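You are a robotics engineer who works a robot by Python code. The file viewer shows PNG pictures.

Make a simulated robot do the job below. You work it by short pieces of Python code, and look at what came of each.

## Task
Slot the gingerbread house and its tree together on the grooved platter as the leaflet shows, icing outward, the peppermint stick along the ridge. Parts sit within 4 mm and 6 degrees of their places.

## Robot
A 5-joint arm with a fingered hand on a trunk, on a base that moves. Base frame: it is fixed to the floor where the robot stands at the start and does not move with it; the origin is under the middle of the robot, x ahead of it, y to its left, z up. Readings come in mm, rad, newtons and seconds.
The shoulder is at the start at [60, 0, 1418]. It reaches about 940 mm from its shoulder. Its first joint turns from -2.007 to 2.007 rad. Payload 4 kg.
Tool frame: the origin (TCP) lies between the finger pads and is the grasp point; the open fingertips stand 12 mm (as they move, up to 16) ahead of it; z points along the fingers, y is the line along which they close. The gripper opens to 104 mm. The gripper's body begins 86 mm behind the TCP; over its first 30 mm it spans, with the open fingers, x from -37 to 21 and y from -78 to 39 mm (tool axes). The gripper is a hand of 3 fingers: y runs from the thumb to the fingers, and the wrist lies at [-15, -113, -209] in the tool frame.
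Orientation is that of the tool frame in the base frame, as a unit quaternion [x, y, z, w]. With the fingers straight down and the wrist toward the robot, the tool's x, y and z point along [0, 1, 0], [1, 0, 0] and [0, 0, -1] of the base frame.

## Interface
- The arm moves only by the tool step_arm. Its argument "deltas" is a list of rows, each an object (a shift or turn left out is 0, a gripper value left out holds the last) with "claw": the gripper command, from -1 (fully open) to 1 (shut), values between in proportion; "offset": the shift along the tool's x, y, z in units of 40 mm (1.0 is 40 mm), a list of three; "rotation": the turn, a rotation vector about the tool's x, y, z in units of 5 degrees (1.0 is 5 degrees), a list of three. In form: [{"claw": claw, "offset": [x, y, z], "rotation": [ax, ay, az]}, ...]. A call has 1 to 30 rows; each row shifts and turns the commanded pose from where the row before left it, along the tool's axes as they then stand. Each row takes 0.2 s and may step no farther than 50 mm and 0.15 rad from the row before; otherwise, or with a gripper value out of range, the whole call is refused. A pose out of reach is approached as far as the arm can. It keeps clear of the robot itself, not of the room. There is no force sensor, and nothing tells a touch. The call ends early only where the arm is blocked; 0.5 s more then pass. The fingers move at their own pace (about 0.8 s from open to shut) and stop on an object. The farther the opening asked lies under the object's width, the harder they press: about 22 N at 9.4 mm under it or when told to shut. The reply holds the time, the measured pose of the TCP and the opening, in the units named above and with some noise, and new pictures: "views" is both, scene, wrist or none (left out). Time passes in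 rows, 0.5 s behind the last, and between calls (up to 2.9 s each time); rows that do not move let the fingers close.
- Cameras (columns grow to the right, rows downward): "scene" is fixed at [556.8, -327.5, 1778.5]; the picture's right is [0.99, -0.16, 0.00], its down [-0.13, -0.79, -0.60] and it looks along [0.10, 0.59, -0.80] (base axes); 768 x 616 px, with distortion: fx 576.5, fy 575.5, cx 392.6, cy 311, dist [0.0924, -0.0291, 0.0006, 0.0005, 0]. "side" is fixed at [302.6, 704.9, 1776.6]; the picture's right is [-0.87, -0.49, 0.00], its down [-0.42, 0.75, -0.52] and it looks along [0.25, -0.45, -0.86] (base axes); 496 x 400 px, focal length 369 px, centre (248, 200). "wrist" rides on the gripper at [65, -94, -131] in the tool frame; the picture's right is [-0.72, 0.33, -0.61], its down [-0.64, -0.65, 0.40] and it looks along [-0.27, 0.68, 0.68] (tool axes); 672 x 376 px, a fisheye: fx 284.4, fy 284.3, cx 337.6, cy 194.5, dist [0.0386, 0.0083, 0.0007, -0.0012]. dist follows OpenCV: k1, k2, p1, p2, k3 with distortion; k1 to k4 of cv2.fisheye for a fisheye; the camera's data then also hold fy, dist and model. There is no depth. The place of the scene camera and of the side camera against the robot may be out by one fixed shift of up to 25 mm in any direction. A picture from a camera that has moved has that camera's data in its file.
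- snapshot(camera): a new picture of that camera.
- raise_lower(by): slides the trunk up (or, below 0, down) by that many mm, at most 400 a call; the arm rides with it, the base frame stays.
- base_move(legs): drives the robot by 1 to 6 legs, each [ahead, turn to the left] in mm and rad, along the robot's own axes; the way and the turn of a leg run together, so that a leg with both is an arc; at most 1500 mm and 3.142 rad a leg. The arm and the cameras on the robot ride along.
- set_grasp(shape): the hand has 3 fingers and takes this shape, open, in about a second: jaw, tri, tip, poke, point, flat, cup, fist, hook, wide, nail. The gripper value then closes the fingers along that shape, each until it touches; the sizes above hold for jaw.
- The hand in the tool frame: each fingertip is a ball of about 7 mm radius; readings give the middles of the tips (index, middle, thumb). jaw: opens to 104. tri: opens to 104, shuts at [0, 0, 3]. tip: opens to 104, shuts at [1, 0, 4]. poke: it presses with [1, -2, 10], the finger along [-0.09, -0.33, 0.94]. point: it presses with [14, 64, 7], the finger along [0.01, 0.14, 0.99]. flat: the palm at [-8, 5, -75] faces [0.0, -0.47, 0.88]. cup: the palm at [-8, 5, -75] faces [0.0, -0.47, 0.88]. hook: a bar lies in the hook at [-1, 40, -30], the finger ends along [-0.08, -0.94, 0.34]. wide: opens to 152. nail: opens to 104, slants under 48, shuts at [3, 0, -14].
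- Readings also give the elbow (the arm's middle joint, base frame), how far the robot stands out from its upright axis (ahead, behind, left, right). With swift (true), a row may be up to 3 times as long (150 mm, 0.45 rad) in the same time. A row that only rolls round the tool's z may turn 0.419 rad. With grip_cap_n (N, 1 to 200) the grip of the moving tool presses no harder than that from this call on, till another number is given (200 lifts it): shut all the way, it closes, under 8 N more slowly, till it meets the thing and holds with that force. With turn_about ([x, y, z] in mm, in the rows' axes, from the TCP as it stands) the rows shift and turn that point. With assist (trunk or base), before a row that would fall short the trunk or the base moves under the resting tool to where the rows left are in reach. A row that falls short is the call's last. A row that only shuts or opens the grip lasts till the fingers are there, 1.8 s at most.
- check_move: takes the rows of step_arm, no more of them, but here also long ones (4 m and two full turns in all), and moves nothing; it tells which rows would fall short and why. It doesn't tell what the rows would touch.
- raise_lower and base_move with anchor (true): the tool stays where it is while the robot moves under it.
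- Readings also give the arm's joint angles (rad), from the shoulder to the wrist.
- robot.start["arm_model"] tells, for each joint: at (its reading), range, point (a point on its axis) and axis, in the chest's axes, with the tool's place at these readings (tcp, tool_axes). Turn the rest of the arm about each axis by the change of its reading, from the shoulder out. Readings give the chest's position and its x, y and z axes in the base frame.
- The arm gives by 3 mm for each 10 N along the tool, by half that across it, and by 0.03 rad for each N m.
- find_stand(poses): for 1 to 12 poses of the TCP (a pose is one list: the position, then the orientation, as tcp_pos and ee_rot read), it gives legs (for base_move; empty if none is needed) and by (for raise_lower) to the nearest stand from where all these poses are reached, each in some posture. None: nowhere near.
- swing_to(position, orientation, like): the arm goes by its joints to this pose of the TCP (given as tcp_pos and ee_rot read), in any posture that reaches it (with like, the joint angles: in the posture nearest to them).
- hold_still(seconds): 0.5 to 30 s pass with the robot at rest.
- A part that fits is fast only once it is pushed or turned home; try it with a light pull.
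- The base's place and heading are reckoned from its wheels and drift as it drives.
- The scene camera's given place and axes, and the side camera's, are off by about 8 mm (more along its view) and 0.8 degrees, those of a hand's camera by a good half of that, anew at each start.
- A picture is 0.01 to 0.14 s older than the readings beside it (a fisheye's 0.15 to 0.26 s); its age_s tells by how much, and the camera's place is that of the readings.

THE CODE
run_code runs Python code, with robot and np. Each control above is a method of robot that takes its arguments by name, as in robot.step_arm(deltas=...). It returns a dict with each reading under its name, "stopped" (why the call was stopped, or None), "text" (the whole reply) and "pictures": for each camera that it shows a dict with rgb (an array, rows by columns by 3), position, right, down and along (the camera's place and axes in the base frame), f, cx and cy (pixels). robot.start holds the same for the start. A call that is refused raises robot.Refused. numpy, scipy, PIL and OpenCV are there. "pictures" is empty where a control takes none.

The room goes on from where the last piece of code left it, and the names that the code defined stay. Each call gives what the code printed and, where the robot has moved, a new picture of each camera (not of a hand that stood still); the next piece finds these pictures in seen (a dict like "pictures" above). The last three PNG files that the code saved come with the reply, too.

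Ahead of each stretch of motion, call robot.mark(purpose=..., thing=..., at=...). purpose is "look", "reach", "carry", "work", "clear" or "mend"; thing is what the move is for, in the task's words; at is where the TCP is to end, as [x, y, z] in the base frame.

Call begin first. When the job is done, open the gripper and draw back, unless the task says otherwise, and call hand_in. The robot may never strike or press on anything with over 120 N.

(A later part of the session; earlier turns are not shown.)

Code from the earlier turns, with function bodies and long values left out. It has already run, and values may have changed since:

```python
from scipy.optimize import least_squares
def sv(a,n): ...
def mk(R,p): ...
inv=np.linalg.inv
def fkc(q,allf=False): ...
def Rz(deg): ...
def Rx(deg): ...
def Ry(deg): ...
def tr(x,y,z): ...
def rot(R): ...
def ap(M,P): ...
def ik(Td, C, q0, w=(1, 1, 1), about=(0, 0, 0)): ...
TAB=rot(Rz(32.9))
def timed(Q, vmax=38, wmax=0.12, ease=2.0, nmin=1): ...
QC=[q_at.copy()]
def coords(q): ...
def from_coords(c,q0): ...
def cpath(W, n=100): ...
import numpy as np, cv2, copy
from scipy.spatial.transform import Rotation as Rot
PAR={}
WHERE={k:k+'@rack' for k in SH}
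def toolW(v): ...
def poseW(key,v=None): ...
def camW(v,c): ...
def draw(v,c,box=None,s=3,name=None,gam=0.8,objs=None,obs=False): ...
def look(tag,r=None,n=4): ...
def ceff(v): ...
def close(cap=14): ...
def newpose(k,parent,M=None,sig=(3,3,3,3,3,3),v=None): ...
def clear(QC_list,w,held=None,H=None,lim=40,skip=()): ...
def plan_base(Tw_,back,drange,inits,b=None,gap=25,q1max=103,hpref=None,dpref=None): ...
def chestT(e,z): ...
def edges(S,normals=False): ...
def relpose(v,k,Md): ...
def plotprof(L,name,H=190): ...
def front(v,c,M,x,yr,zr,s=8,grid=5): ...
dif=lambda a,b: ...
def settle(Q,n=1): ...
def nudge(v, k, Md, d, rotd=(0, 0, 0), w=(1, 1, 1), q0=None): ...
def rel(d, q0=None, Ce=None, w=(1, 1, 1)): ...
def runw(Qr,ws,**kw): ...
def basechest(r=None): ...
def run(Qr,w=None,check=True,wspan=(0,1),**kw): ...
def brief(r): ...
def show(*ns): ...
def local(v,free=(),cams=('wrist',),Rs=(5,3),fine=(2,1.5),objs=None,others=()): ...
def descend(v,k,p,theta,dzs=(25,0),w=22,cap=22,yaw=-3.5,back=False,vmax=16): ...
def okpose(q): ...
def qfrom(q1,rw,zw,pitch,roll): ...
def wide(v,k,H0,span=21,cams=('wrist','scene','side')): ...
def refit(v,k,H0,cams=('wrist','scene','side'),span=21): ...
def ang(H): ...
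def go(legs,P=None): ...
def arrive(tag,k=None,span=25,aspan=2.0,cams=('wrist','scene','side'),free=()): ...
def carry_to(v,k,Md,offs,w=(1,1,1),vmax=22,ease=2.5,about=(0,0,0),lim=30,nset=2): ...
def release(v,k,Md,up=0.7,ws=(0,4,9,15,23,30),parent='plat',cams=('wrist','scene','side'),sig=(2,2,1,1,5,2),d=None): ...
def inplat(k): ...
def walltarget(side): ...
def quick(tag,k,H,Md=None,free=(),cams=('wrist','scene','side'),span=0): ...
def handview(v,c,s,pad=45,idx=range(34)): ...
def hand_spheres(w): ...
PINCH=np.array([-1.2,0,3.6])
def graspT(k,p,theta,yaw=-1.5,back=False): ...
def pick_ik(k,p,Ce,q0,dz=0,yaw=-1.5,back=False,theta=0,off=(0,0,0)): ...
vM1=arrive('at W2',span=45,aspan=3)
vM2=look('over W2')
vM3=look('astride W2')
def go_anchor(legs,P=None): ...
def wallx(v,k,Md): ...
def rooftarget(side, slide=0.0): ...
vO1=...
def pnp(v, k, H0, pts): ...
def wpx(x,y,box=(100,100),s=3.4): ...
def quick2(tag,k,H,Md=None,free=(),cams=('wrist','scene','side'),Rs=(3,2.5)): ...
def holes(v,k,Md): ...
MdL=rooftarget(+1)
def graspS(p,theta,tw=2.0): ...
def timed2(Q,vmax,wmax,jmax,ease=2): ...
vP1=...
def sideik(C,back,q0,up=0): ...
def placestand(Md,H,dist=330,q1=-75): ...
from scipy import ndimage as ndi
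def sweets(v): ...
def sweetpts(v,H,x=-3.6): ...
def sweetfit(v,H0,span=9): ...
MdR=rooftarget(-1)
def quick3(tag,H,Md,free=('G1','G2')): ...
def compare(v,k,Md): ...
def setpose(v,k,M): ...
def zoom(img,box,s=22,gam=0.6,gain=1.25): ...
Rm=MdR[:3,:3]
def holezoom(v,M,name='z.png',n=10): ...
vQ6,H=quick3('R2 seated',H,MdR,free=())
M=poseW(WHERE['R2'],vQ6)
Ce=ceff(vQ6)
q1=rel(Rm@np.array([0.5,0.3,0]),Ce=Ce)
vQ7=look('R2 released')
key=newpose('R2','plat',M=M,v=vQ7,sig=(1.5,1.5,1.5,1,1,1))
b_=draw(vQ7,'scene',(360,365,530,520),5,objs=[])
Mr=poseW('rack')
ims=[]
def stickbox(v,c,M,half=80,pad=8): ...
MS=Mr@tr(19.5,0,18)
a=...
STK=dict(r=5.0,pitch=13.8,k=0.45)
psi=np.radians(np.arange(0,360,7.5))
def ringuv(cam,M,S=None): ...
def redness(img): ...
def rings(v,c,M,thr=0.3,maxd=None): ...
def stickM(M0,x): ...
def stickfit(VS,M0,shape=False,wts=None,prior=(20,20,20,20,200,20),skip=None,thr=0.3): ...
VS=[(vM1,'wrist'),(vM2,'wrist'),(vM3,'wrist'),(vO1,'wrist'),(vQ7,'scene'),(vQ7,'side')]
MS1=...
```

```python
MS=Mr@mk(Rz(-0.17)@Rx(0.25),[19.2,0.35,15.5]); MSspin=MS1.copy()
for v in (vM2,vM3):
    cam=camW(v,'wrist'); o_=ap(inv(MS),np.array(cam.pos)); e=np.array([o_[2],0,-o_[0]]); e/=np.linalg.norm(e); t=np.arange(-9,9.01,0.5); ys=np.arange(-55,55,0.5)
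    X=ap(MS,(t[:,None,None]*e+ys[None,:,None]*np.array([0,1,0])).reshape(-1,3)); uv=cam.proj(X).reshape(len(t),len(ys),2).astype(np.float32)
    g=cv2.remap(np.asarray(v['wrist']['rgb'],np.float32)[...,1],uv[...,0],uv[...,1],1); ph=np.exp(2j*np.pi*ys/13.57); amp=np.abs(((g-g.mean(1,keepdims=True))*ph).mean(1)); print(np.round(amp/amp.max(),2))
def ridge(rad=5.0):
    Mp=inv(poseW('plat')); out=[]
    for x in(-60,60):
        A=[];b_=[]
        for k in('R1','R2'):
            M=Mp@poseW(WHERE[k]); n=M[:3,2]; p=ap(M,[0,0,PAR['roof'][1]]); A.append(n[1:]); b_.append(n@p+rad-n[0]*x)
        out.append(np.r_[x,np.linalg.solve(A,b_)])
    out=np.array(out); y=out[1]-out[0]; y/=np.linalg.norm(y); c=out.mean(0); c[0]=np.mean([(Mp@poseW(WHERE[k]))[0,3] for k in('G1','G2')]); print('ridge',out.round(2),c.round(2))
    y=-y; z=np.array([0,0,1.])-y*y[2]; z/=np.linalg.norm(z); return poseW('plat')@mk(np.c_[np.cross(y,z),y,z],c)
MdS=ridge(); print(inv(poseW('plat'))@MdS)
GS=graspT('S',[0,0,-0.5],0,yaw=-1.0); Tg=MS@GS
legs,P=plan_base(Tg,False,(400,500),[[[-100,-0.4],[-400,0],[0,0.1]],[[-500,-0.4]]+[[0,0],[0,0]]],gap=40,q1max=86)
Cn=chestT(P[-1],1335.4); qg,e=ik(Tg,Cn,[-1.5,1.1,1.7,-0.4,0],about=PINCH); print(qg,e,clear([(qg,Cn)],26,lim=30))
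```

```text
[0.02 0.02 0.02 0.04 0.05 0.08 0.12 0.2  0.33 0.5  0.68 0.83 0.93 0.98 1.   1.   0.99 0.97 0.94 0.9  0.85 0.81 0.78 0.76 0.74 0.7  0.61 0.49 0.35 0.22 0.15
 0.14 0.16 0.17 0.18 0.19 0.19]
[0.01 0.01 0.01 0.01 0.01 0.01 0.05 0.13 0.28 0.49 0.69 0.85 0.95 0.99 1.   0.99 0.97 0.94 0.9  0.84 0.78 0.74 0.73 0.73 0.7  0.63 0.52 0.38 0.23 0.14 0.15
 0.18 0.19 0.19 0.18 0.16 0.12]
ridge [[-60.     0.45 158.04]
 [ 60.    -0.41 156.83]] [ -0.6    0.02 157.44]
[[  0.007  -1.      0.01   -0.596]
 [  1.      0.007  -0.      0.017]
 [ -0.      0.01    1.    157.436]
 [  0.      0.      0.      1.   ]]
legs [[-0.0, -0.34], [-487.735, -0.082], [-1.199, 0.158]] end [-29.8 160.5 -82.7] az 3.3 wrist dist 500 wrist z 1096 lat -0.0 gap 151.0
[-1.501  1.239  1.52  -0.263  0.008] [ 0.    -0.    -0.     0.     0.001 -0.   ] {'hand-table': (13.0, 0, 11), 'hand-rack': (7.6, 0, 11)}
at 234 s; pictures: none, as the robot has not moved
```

```python
STK['r']=4.8
legs,P=plan_base(Tg,False,(400,490),[[[0,-0.34],[-488,-0.08],[0,0.25]]],gap=40,q1max=81)
Cn=chestT(P[-1],1335.4); qg,e=ik(Tg,Cn,[-1.5,1.1,1.7,-0.4,0],about=PINCH)
cg=coords(qg); ct=cg.copy(); u=cg[:2]-[60,0]; ct[:2]=np.array([60,0])+u/np.linalg.norm(u)*540; ct[2]=1078-1335.4; qt=from_coords(ct,qg); print(qg,qt)
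Ce=ceff(vQ7); out=MdR[:3,1]
qa=rel(out*18,Ce=Ce); qb=rel(out*40+[0,0,4],Ce=Ce); 
cm=coords(qb)+(coords(qt)-coords(qb))*0.3; cm[:3]=coords(rel(out*52+[0,0,62],Ce=Ce))[:3]
Q=cpath([QC[0],qa,qb,('c',cm),qt]); Qr=timed2(Q,24,0.17,0.16,ease=2.5); print(len(Qr))
c1=clear([(q,Ce) for q in Q],21,lim=40); c2=clear([(q,Ce) for q in Q[28:]],26,lim=60); c3=clear([(qt,chestT(p,1335.4)) for p in P],26,lim=80); print(c1,c2,c3,sep='\n')
print(np.round([(inv(TAB)@Ce@fkc(q))[:3,3] for q in Qr]))
```

```text
legs [[-0.0, -0.358], [-488.312, -0.065], [-0.231, 0.247]] end [-25.  160.2 -77.7] az 3.3 wrist dist 490 wrist z 1096 lat -0.0 gap 150.0
[-1.414  1.225  1.562 -0.291  0.008] [-1.411  0.637  2.033 -0.174  0.008]
20
{'hand-G2': (4.0, 0, 11), 'hand-W1': (19.7, 0, 0), 'hand-R1': (25.7, 0, 14), 'hand-R2': (4.6, 0, 22)}
{'hand-G2': (50.5, 0, 11), 'hand-R1': (31.6, 3, 11), 'hand-R2': (28.1, 0, 11)}
{'hand-G2': (45.8, 4, 11), 'hand-R1': (42.1, 4, 11), 'hand-R2': (41.7, 15, 0)}
[[ 518. -356.  985.]
 [ 513. -355.  985.]
 [ 500. -354.  985.]
 [ 478. -351.  990.]
 [ 471. -351. 1008.]
 [ 469. -351. 1022.]
 [ 468. -351. 1034.]
 [ 467. -350. 1044.]
 [ 466. -348. 1050.]
 [ 467. -344. 1056.]
 [ 469. -338. 1060.]
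 [ 473. -330. 1065.]
 [ 477. -320. 1068.]
 [ 483. -310. 1072.]
 [ 489. -298. 1074.]
 [ 495. -285. 1077.]
 [ 503. -272. 1078.]
 [ 511. -258. 1079.]
 [ 516. -250. 1079.]
 [ 517. -247. 1079.]]
at 234 s; pictures: none, as the robot has not moved
```

```python
r=run(Qr,w=27,wspan=(0.3,0.7),swift=True)
if not r['stopped']:
    vS0=look('roof free'); local(vS0,free=[],cams=('wrist','scene','side'),Rs=(5,3))
    F=[newpose(j,'plat',v=vS0,sig=(1,1,1,.7,.7,.7)) for j in('R1','R2')]; local(vS0,free=F,cams=('wrist','scene','side'),Rs=(3,2.5)); print(relpose(vS0,'R1',MdL),relpose(vS0,'R2',MdR))
    draw(vS0,'wrist',(150,120,560,376),3.2,'w0.png')
    robot.mark(purpose='reach',thing='peppermint stick',at=Tg[:3,3].tolist())
    r=go(legs,P)
    vS1=arrive('at stick',span=40,aspan=3)
    draw(vS1,'wrist',(0,60,460,376),3,'w.png')
```

```text
t 238.1 stopped None tcp [571.6, 98.6, 1078.2] w 27.0 tips [[5.4, 19.7, 4.5], [-11.1, 20.2, 3.9], [-0.5, -21.7, 2.3]] q [-1.412  0.637  2.03  -0.171  0.012] chest z 1335.3
 q err (deg) [-0.066  0.004 -0.166  0.166  0.239]
roof free wrist 1174 med|r| 0.12; roof free scene 1382 med|r| 0.16; roof free side 898 med|r| 0.17; 
v82 [-2.43 -0.6   0.65  0.03 -0.    0.09]
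roof free wrist 1170 med|r| 0.11; roof free scene 1377 med|r| 0.15; roof free side 886 med|r| 0.17; 
R1@plat109 [ 0.5   1.4   0.28  1.01 -0.46 -0.51]; R2@plat110 [ 1.88 -0.47 -0.18 -0.02 -0.78  0.44]; v82 [-2.45 -0.34  0.71  0.05  0.02  0.08]
[ 0.921  1.468 -0.609  0.761 -0.898 -0.433] [ 1.498 -0.09  -0.333  0.623 -0.753 -0.034]
t 243.1 stopped None tcp [330.5, 428.9, 1078.2] w 27.0 tips [[5.4, 19.7, 4.5], [-11.1, 20.2, 3.9], [-0.5, -21.7, 2.3]] q [-1.414  0.637  2.03  -0.171  0.014] chest z 1334.8
reckoned [-37.899 165.356 -76.536] planned [-25.01  160.213 -77.748]
located [ 2.  -5.5] 0.2
at stick wrist 1435 med|r| 0.10; at stick scene 1376 med|r| 0.17; at stick side 916 med|r| 0.17; 
stand11 [ 6.86  7.76 -3.39]; v83 [-0.   -0.   -0.72 -0.    0.05 -0.  ]
base [-32.204 155.017 -76.91 ]
at 243 s; pictures: scene, wrist, side, w0.png, w.png
```

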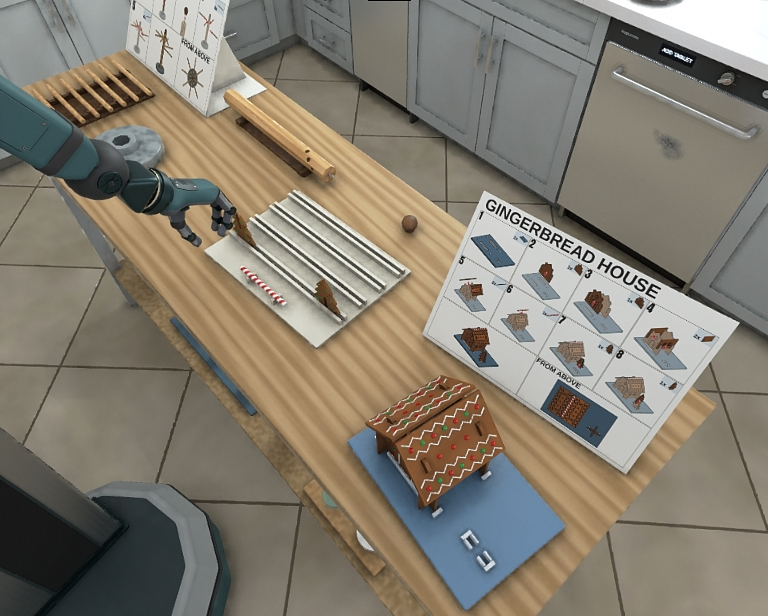

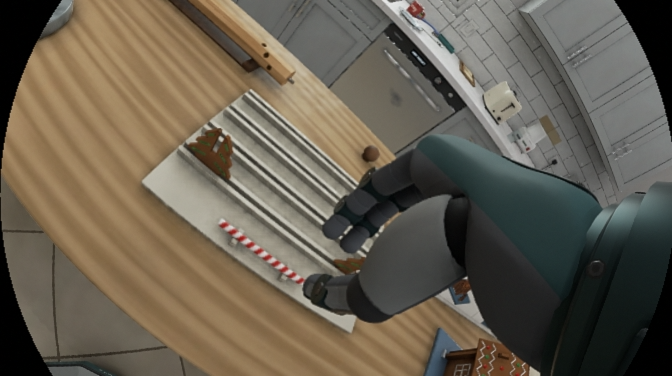

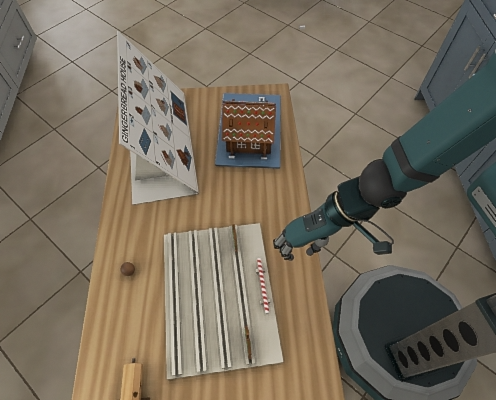

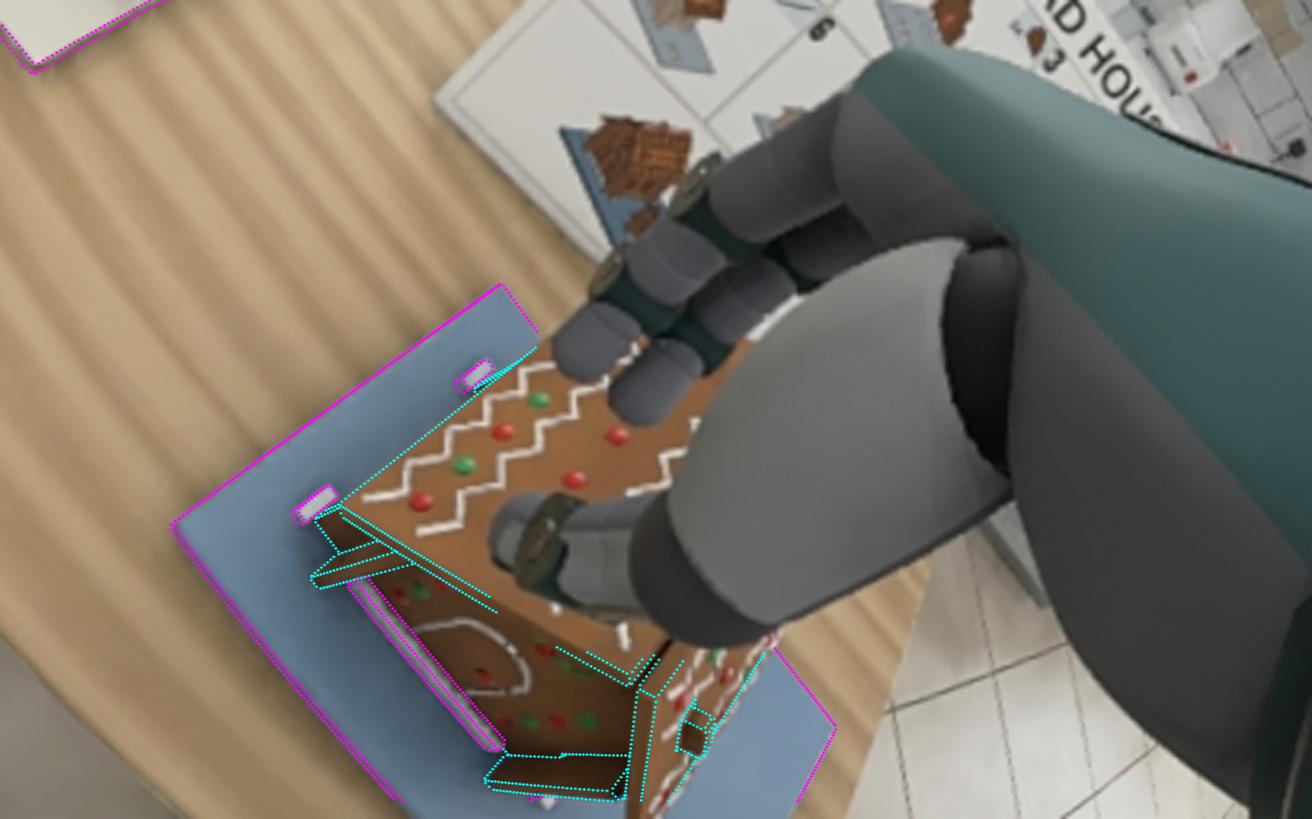

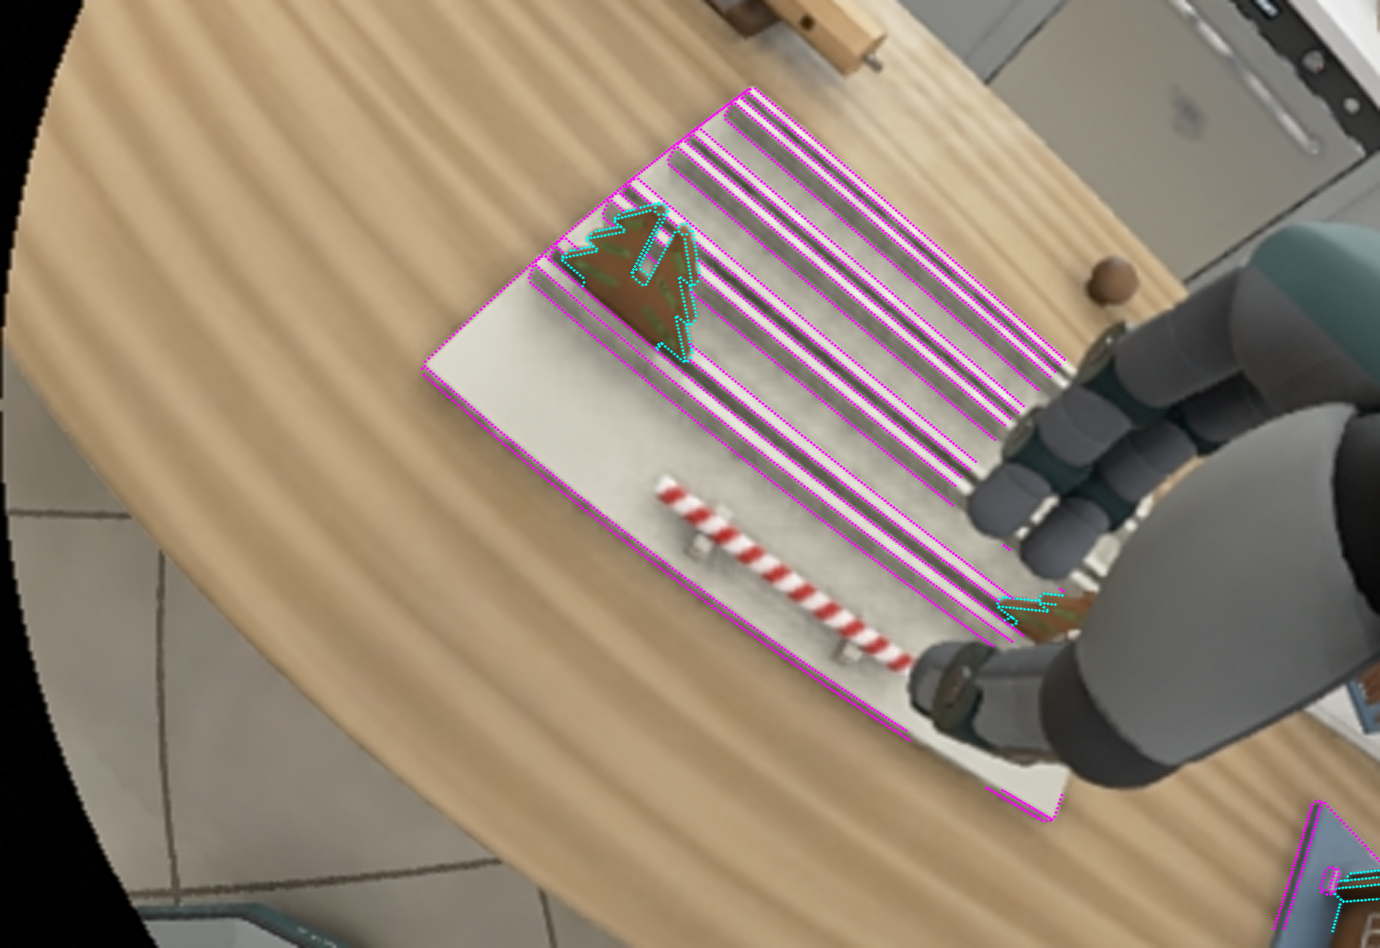

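```python
WHERE['R1']='R1@plat89'; WHERE['R2']='R2@plat108'
Ce=ceff(vS1); W=[QC[0]]
for dz in (70,28,4):
    q,e=ik(tr(0,0,dz)@Tg,Ce,W[-1],about=PINCH); W.append(q)
Q=cpath(W); print(e,clear([(q,Ce) for q in Q],27,lim=30)); Qr=timed(Q,vmax=26,ease=2.5); print(len(Qr))
r=run(settle(Qr,2))
vS2=look('astride stick'); PAR['v%d'%vS2['id']][:]=PAR['v%d'%vS1['id']]; local(vS2,free=[],cams=('wrist','scene','side'),Rs=(5,3))
Mx=inv(MS)@toolW(vS2); print('pinch in stick frame',ap(Mx,PINCH),ang(inv(Mx)))
Mw=stickfit([(vS2,'wrist')],MSspin,prior=(5,5,5,5,20,5)); Mx2=inv(MS)@Mw; print(Mx2[:3,3],Mx2[:3,1])
def drawstick(v,c,M,box,s,name=None):
    a=zoom(v[c]['rgb'],box,s,0.85,1); cam=camW(v,c)
    for p in (ringuv(cam,M)-box[:2]+.5)*s-.5: cv2.circle(a,(int(p[0]),int(p[1])),2,(0,255,255),-1)
    o_=ap(inv(M),np.array(cam.pos)); e=np.array([o_[2],0,-o_[0]]); e/=np.linalg.norm(e)
    for sg in(-1,1):
        for p in (cam.proj(ap(M,sg*STK['r']*e+np.arange(-69,69.1,3)[:,None]*np.array([0,1,0])))-box[:2]+.5)*s-.5: cv2.circle(a,(int(p[0]),int(p[1])),1,(0,255,255),-1)
    if name: sv(a,name)
    return a
drawstick(vS2,'wrist',Mw,(180,130,460,376),4,'w.png')
```

```text
[ 0.    -0.    -0.     0.003  0.206 -0.144] {'hand-rack': (11.5, 99, 11), 'hand-table': (17.0, 99, 11)}
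12
t 245.8 stopped None tcp [384.7, 469.0, 891.2] w 27.0 tips [[5.4, 19.7, 4.5], [-11.1, 20.2, 3.9], [-0.5, -21.7, 2.3]] q [-1.405  1.218  1.552 -0.276  0.017] chest z 1334.7
 q err (deg) [-0.127 -0.104 -0.125  0.081  0.366]
astride stick wrist 1735 med|r| 0.13; astride stick scene 1279 med|r| 0.18; astride stick side 901 med|r| 0.17; 
v84 [-0.54  0.96 -0.23 -0.01  0.08 -0.02]
pinch in stick frame [ 0.186 -0.915  4.334] [1.03 0.02 0.34]
  astride stick wrist [3, 4, 5, 6, 7, 8, 9] mean [0.05 0.24] rms 0.83 area [17, 120, 131, 149, 163, 164, 146]
[ 0.261 -0.358  1.951] [-0.032  0.999  0.004]
at 246 s; pictures: scene, wrist, side, w.png
```

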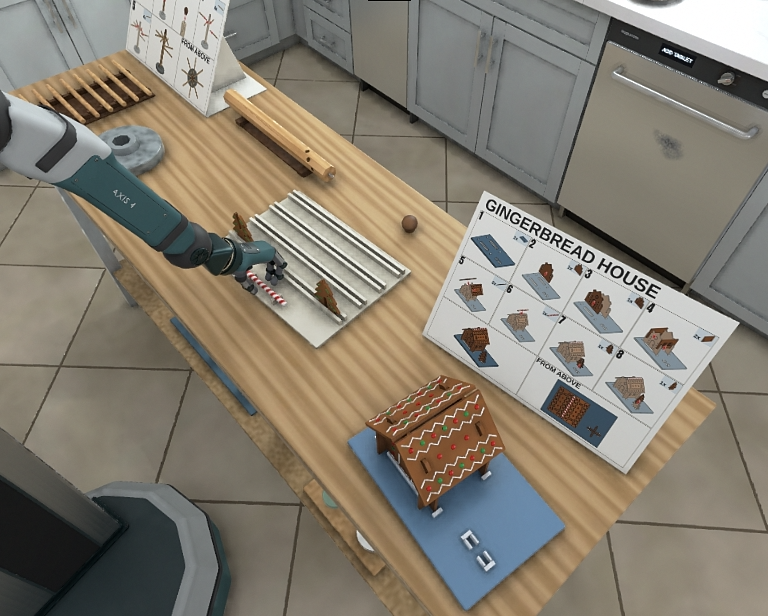

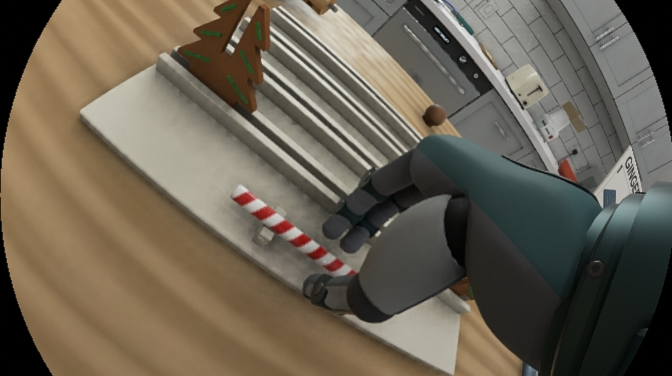

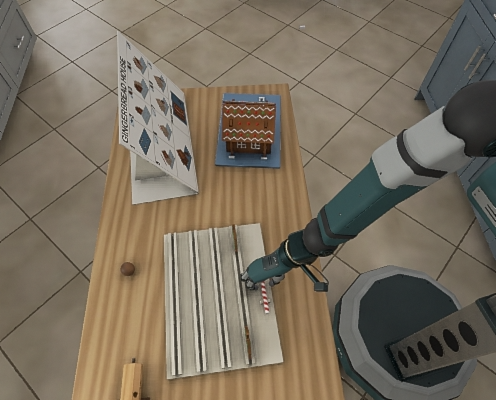

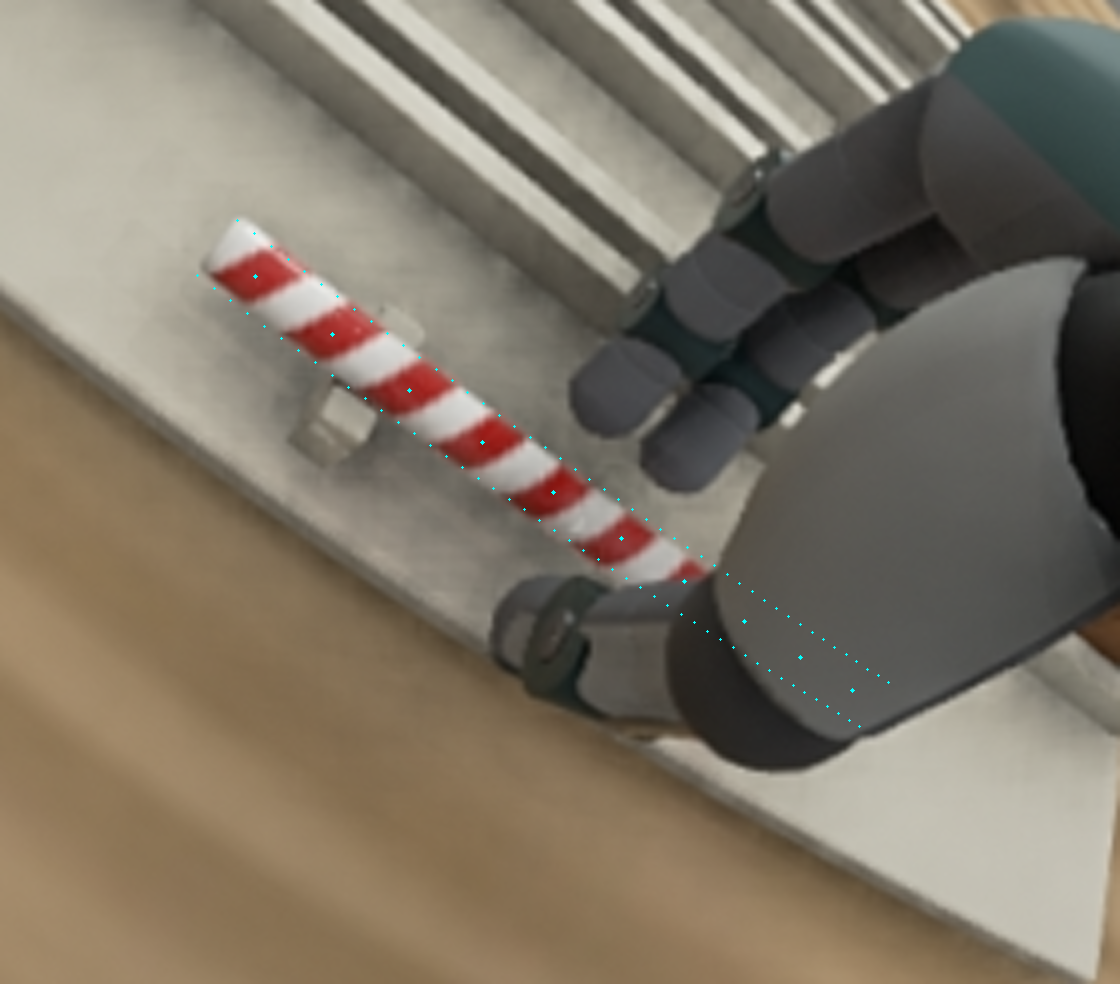

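```python
STK['r']=4.4; Ce=ceff(vS2); q,e=ik(Tg,Ce,QC[0],about=PINCH)
r=runw([QC[0],(QC[0]+q)/2,q,q],[22,18,15])
r=close(7)
vS3=look('stick gripped'); PAR['v%d'%vS3['id']][:]=PAR['v%d'%vS2['id']]; local(vS3,free=[],cams=('wrist','scene','side'),Rs=(4,3))
Mx=inv(MS)@toolW(vS3); print('pinch in stick frame',ap(Mx,PINCH),ang(inv(Mx)),ap(Mx,np.array(r['fingertips'])))
a1=drawstick(vS3,'wrist',MSspin,(200,150,420,340),4,'w.png')
```

```text
t 247.4 stopped None tcp [382.5, 468.3, 886.6] w 15.2 tips [[6.3, 14.4, 4.4], [-11.2, 15.2, 4.4], [-0.4, -15.0, 3.7]] q [-1.407  1.229  1.546 -0.281  0.019] chest z 1334.8
t 248.5 stopped None tcp [384.1, 468.5, 887.0] w 7.3 tips [[7.1, 10.0, 3.8], [-11.3, 11.6, 3.9], [-0.6, -9.3, 3.0]] q [-1.407  1.232  1.545 -0.283  0.017] chest z 1334.7
stick gripped wrist 1751 med|r| 0.13; stick gripped scene 1284 med|r| 0.19; stick gripped side 903 med|r| 0.17; 
v85 [-0.2   0.63  0.37 -0.03  0.11  0.06]
pinch in stick frame [-0.103 -0.292 -0.932] [0.99 0.11 0.37] [[ 10.039   7.836  -1.06 ]
 [ 11.322 -10.588  -1.275]
 [ -9.392   0.464  -0.346]]
at 248 s; pictures: scene, wrist, side, w.png
```

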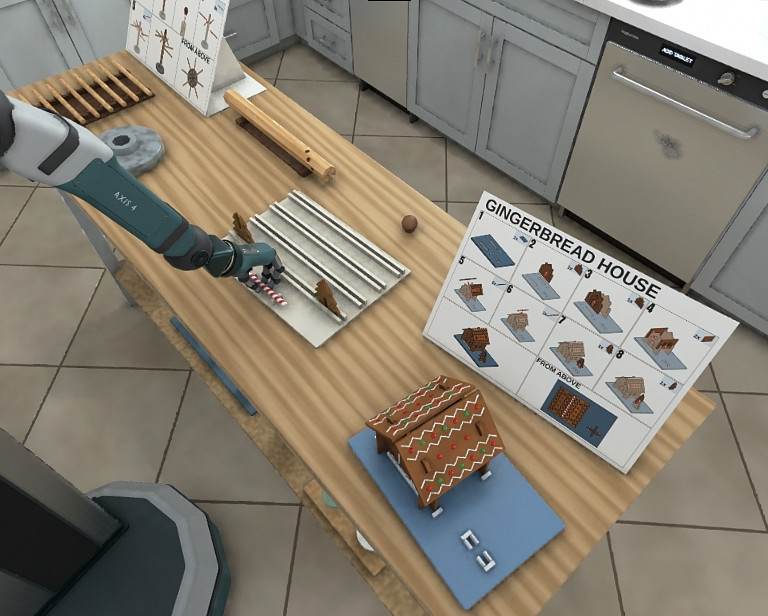

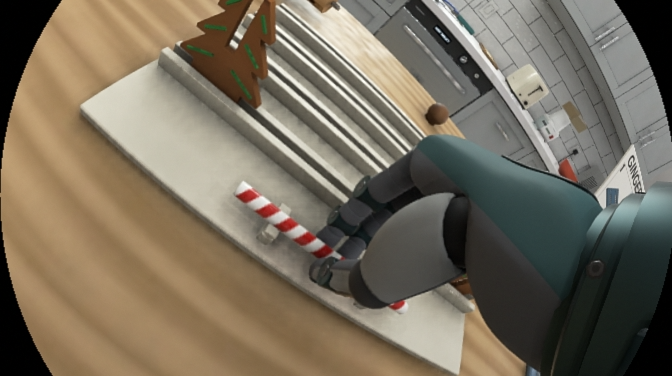

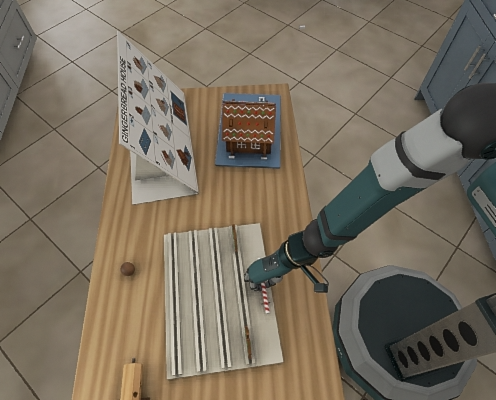

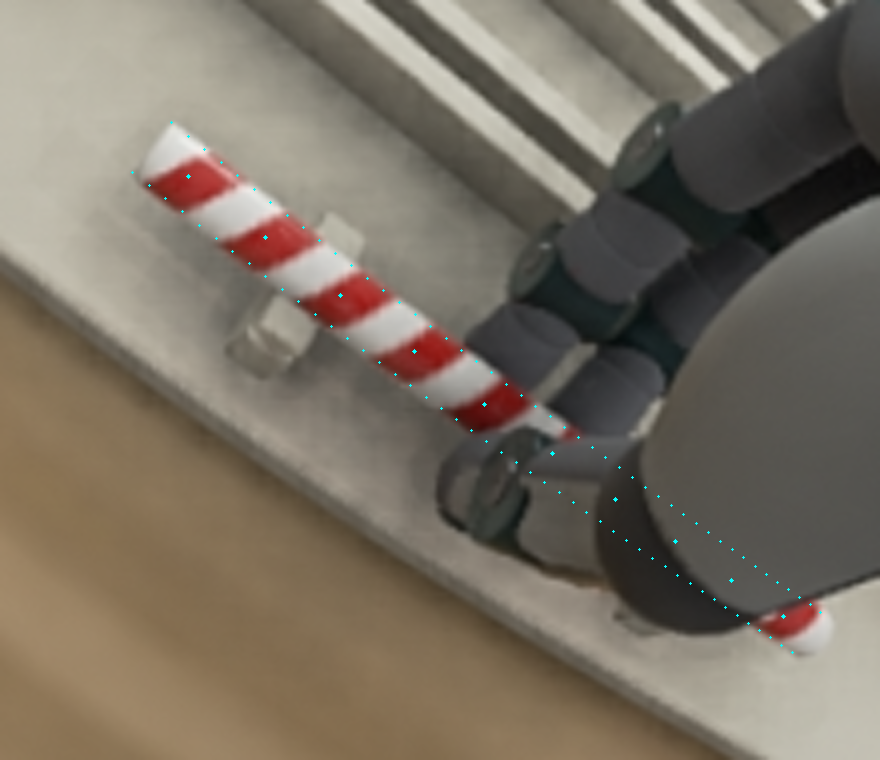

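```python
MdS=ridge(4.4); Hs=inv(toolW(vS3))@MS; Ce=ceff(vS3)
robot.mark(purpose='carry',thing='peppermint stick',at=(MdS@inv(Hs))[:3,3].tolist())
qt=rel([0,0,192],Ce=Ce); ct=coords(qt); u=ct[:2]-[60,0]; print(np.linalg.norm(u)); ct[:2]=np.array([60,0])+u/np.linalg.norm(u)*585; qt=from_coords(ct,qt)
Q=cpath([QC[0],rel([0,0,30],Ce=Ce),qt]); Qr=timed(Q,vmax=26,ease=4); print(len(Qr),np.round([fkc(q)[2,3]-fkc(Qr[0])[2,3] for q in Qr]))
r=run(settle(Qr,1))
vS4=look('stick lifted'); local(vS4,free=[],cams=('wrist','scene','side'),Rs=(4,3))
Hsp=inv(toolW(vS3))@MSspin
Mw=stickfit([(vS4,'wrist'),(vS4,'scene'),(vS4,'side')],toolW(vS4)@Hsp,prior=(5,5,5,5,20,5),skip=[('wrist',4),('wrist',3),('wrist',0)])
Hsp4=inv(toolW(vS4))@Mw; print('centre',Hsp4[:3,3],'axis',Hsp4[:3,1],'was',Hsp[:3,3],Hsp[:3,1])
a1=drawstick(vS4,'wrist',Mw,(200,150,420,340),4,'w.png')
sv(np.hstack([cv2.resize(drawstick(vS4,c,Mw,stickbox(vS4,c,Mw),8),(700,700)) for c in('scene','side')]),'s2.png')
```

```text
ridge [[-60.     0.44 157.2 ]
 [ 60.    -0.42 155.98]] [ -0.6    0.01 156.59]
607.8152520853839
13 [  0.   3.  12.  27.  48.  73.  97. 121. 144. 165. 180. 189. 192.]
t 251.2 stopped None tcp [366.3, 455.6, 1076.8] w 6.7 tips [[6.5, 10.0, 4.3], [-10.3, 9.6, 3.8], [0.0, -11.5, 3.4]] q [-1.408  0.716  1.864 -0.084  0.019] chest z 1334.8
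 q err (deg) [-0.153 -0.003  0.016 -0.062  0.531]
stick lifted wrist 1242 med|r| 0.10; stick lifted scene 1369 med|r| 0.19; stick lifted side 907 med|r| 0.18; 
v86 [-1.01  0.29  2.45  0.01  0.08 -0.02]
  stick lifted wrist [5, 6, 7, 8, 9] mean [ 0.08 -0.11] rms 0.28 area [143, 153, 161, 173, 163]
  stick lifted scene [0, 1, 2, 3, 4, 5, 6, 7, 8] mean [-0.03  0.62] rms 0.75 area [19, 20, 19, 16, 15, 7, 8, 8, 7]
  stick lifted side [4, 5, 6, 7, 8, 9] mean [ 0.17 -0.04] rms 0.26 area [10, 14, 11, 13, 14, 14]
centre [-2.745 -1.304  0.606] axis [0.999 0.021 0.031] was [-0.501  0.105  2.671] [ 1.    -0.017  0.006]
at 251 s; pictures: scene, wrist, side, w.png, s2.png
```

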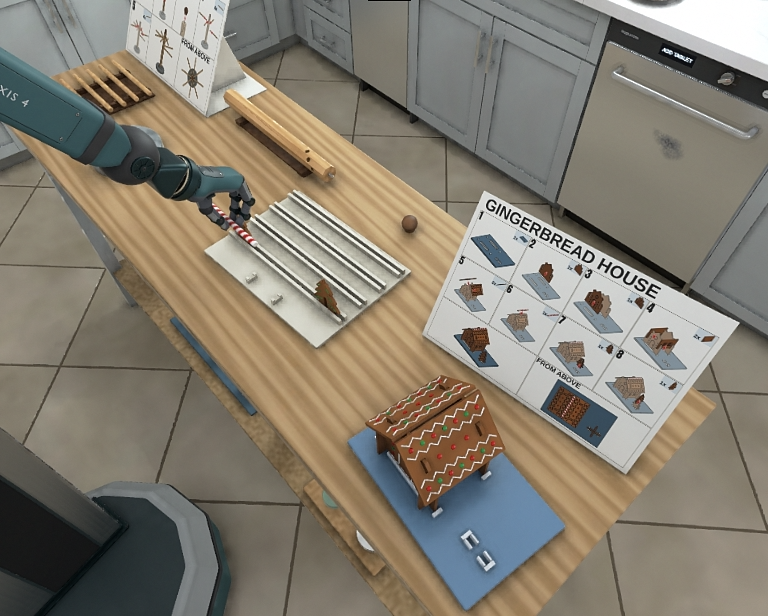

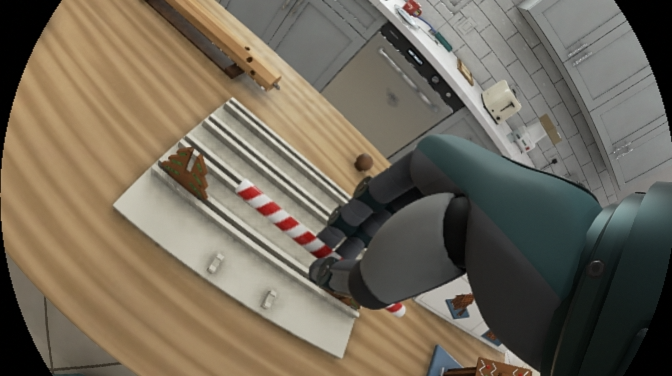

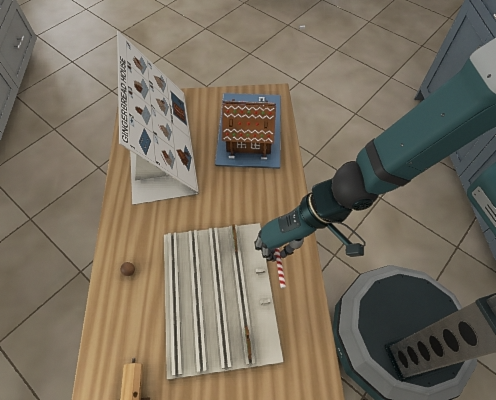

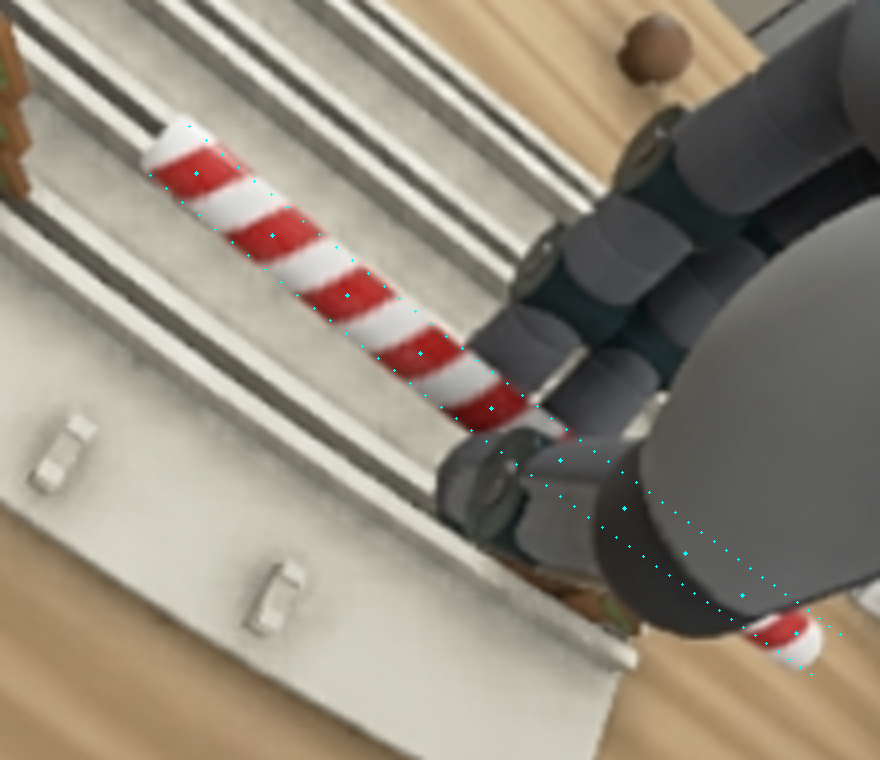

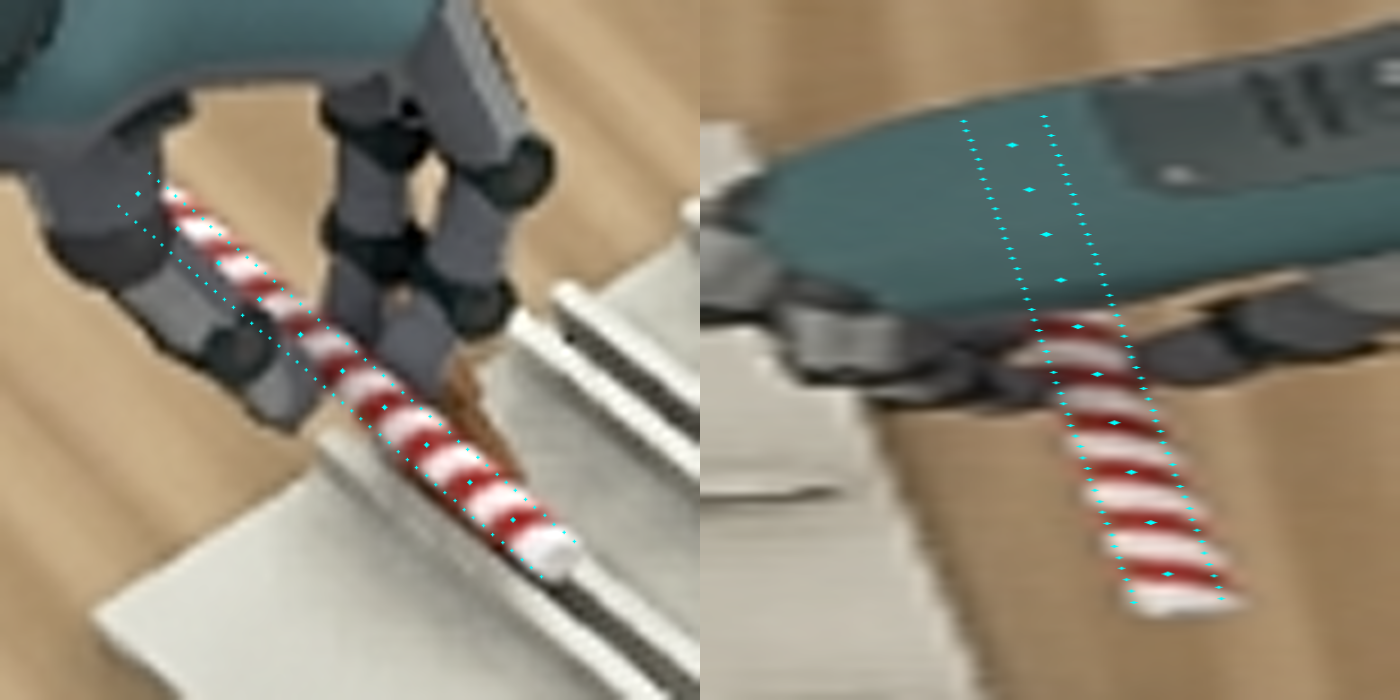

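```python
cam3=camW(vS3,'wrist'); ob3={i:p for i,p,n in rings(vS3,'wrist',MSspin,maxd=9)}; uv3=ringuv(cam3,MSspin); BIAS={i:ob3[i]-uv3[i] for i in ob3}; print({i:b.round(2) for i,b in BIAS.items()})
def stickhand(v,H0=None,extra=()):
    H0=Hsp if H0 is None else H0; T=toolW(v); cam=camW(v,'wrist'); ob=[(i,p) for i,p,n in rings(v,'wrist',T@H0,maxd=9) if i in(0,5,6,7,8,9)]
    ex_=[(camW(v,c),[(i,p) for i,p,n in rings(v,c,T@H0,0.2) if i in ids]) for c,ids in extra]
    def f(x):
        M=T@stickM(Hsp,x); uv=ringuv(cam,M); R=[(uv[i]+BIAS[i]-p)*(0.4 if i==0 else 1) for i,p in ob]+[x/np.array([1,0.7,1,10,8,10])*0.25]
        for c_,o_ in ex_: uv=ringuv(c_,M); R+=[(uv[i]-p)*0.5 for i,p in o_]
        return np.concatenate(R)
    s_=least_squares(f,np.zeros(6)); Hn=stickM(Hsp,s_.x); print('stick move',s_.x.round(2),'rings',[i for i,p in ob],'res',np.abs(s_.fun).max().round(2),'centre',Hn[:3,3],'axis',Hn[:3,1]); return Hn
def plain(Hn):   # frame of the stick with its z as near the tool's -z as can be
    y=Hn[:3,1]; z=np.array([0,0,-1.]); z-=y*(z@y); z/=np.linalg.norm(z); return mk(np.c_[np.cross(y,z),y,z],Hn[:3,3])
Hn=stickhand(vS4); H=plain(Hn); Tp=MdS@inv(H)
legs,P=plan_base(Tp,False,(440,500),[[[750,-0.1],[750,1.5]],[[700,-0.2],[700,1.6]]],gap=36,q1max=86,hpref=2)
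print(P[::4].round()); Cend=chestT(P[-1],1334.8); print((inv(MdS)@Cend@fkc(QC[0])@H)[:3,3],clear([(QC[0],chestT(p,1334.8)) for p in P],8,lim=80))
```

```text
{0: array([1.83, 1.05]), 5: array([1.87, 0.84]), 6: array([2.21, 0.91]), 7: array([1.49, 1.32]), 8: array([0.76, 1.72]), 9: array([-0.05,  2.  ])}
stick move [ 0.46  0.19  0.33 -1.09  0.89  1.76] rings [0, 5, 6, 7, 8, 9] res 0.12 centre [-0.322 -0.323  3.049] axis [ 1.     0.011 -0.016]
legs [[751.112, -0.136], [576.322, 1.48]] end [ 475.7 -939.7    0. ] az 83.3 wrist dist 500 wrist z 1239 lat 0.0 gap 36.0
[[ -32.  155.  -77.]
 [  19.  -90.  -80.]
 [  59. -337.  -82.]
 [  88. -586.  -85.]
 [ 151. -765.  -56.]
 [ 291. -893.  -28.]
 [ 476. -940.    0.]]
[-28.384 -26.8    47.669] {'hand-G1': (45.6, 7, 11), 'hand-R1': (41.6, 7, 22), 'hand-R2': (40.8, 7, 11)}
at 251 s; pictures: none, as the robot has not moved
```

```python
r=go(legs,P)
vS5=arrive('end with stick',span=45,aspan=3)
Hn=stickhand(vS5,Hn); H=plain(Hn); M=inv(MdS)@toolW(vS5)@H; print('stick vs seat',M[:3,3],np.degrees(Rot.from_matrix(M[:3,:3]).as_rotvec()))
draw(vS5,'wrist',(60,100,500,376),3,'w.png')
sv(np.hstack([cv2.resize(drawstick(vS5,c,toolW(vS5)@Hn,stickbox(vS5,c,toolW(vS5)@Hn,pad=25),8),(700,700)) for c in('scene','side')]),'s2.png')
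```

```text
t 258.8 stopped None tcp [737.9, 63.6, 1078.4] w 5.9 tips [[6.5, 10.0, 4.3], [-10.3, 9.6, 3.8], [1.4, -10.1, 4.0]] q [-1.408  0.716  1.862 -0.084  0.012] chest z 1335.6
{'cut short': 'leg 2'}
reckoned [ 477.796 -960.691   -1.795] planned [ 475.722 -939.68     0.048]
located [-6. -1.] -1.0
end with stick wrist 951 med|r| 0.18; end with stick scene 1242 med|r| 0.13; end with stick side 930 med|r| 0.16; 
stand12 [-44.5  -48.21  -2.59]; v87 [ 0.01  0.    0.43 -0.16 -0.14 -0.  ]
base [ 469.295 -947.71    -1.001]
stick move [ 0.34  0.29  1.59 -0.2   1.41  2.15] rings [0, 5, 6, 7, 8, 9] res 0.67 centre [-0.225 -0.068  4.289] axis [ 1.     0.02  -0.001]
stick vs seat [-38.608 -29.772  46.351] [-0.311 -0.222 -5.186]
at 259 s; pictures: scene, wrist, side, w.png, s2.png
```

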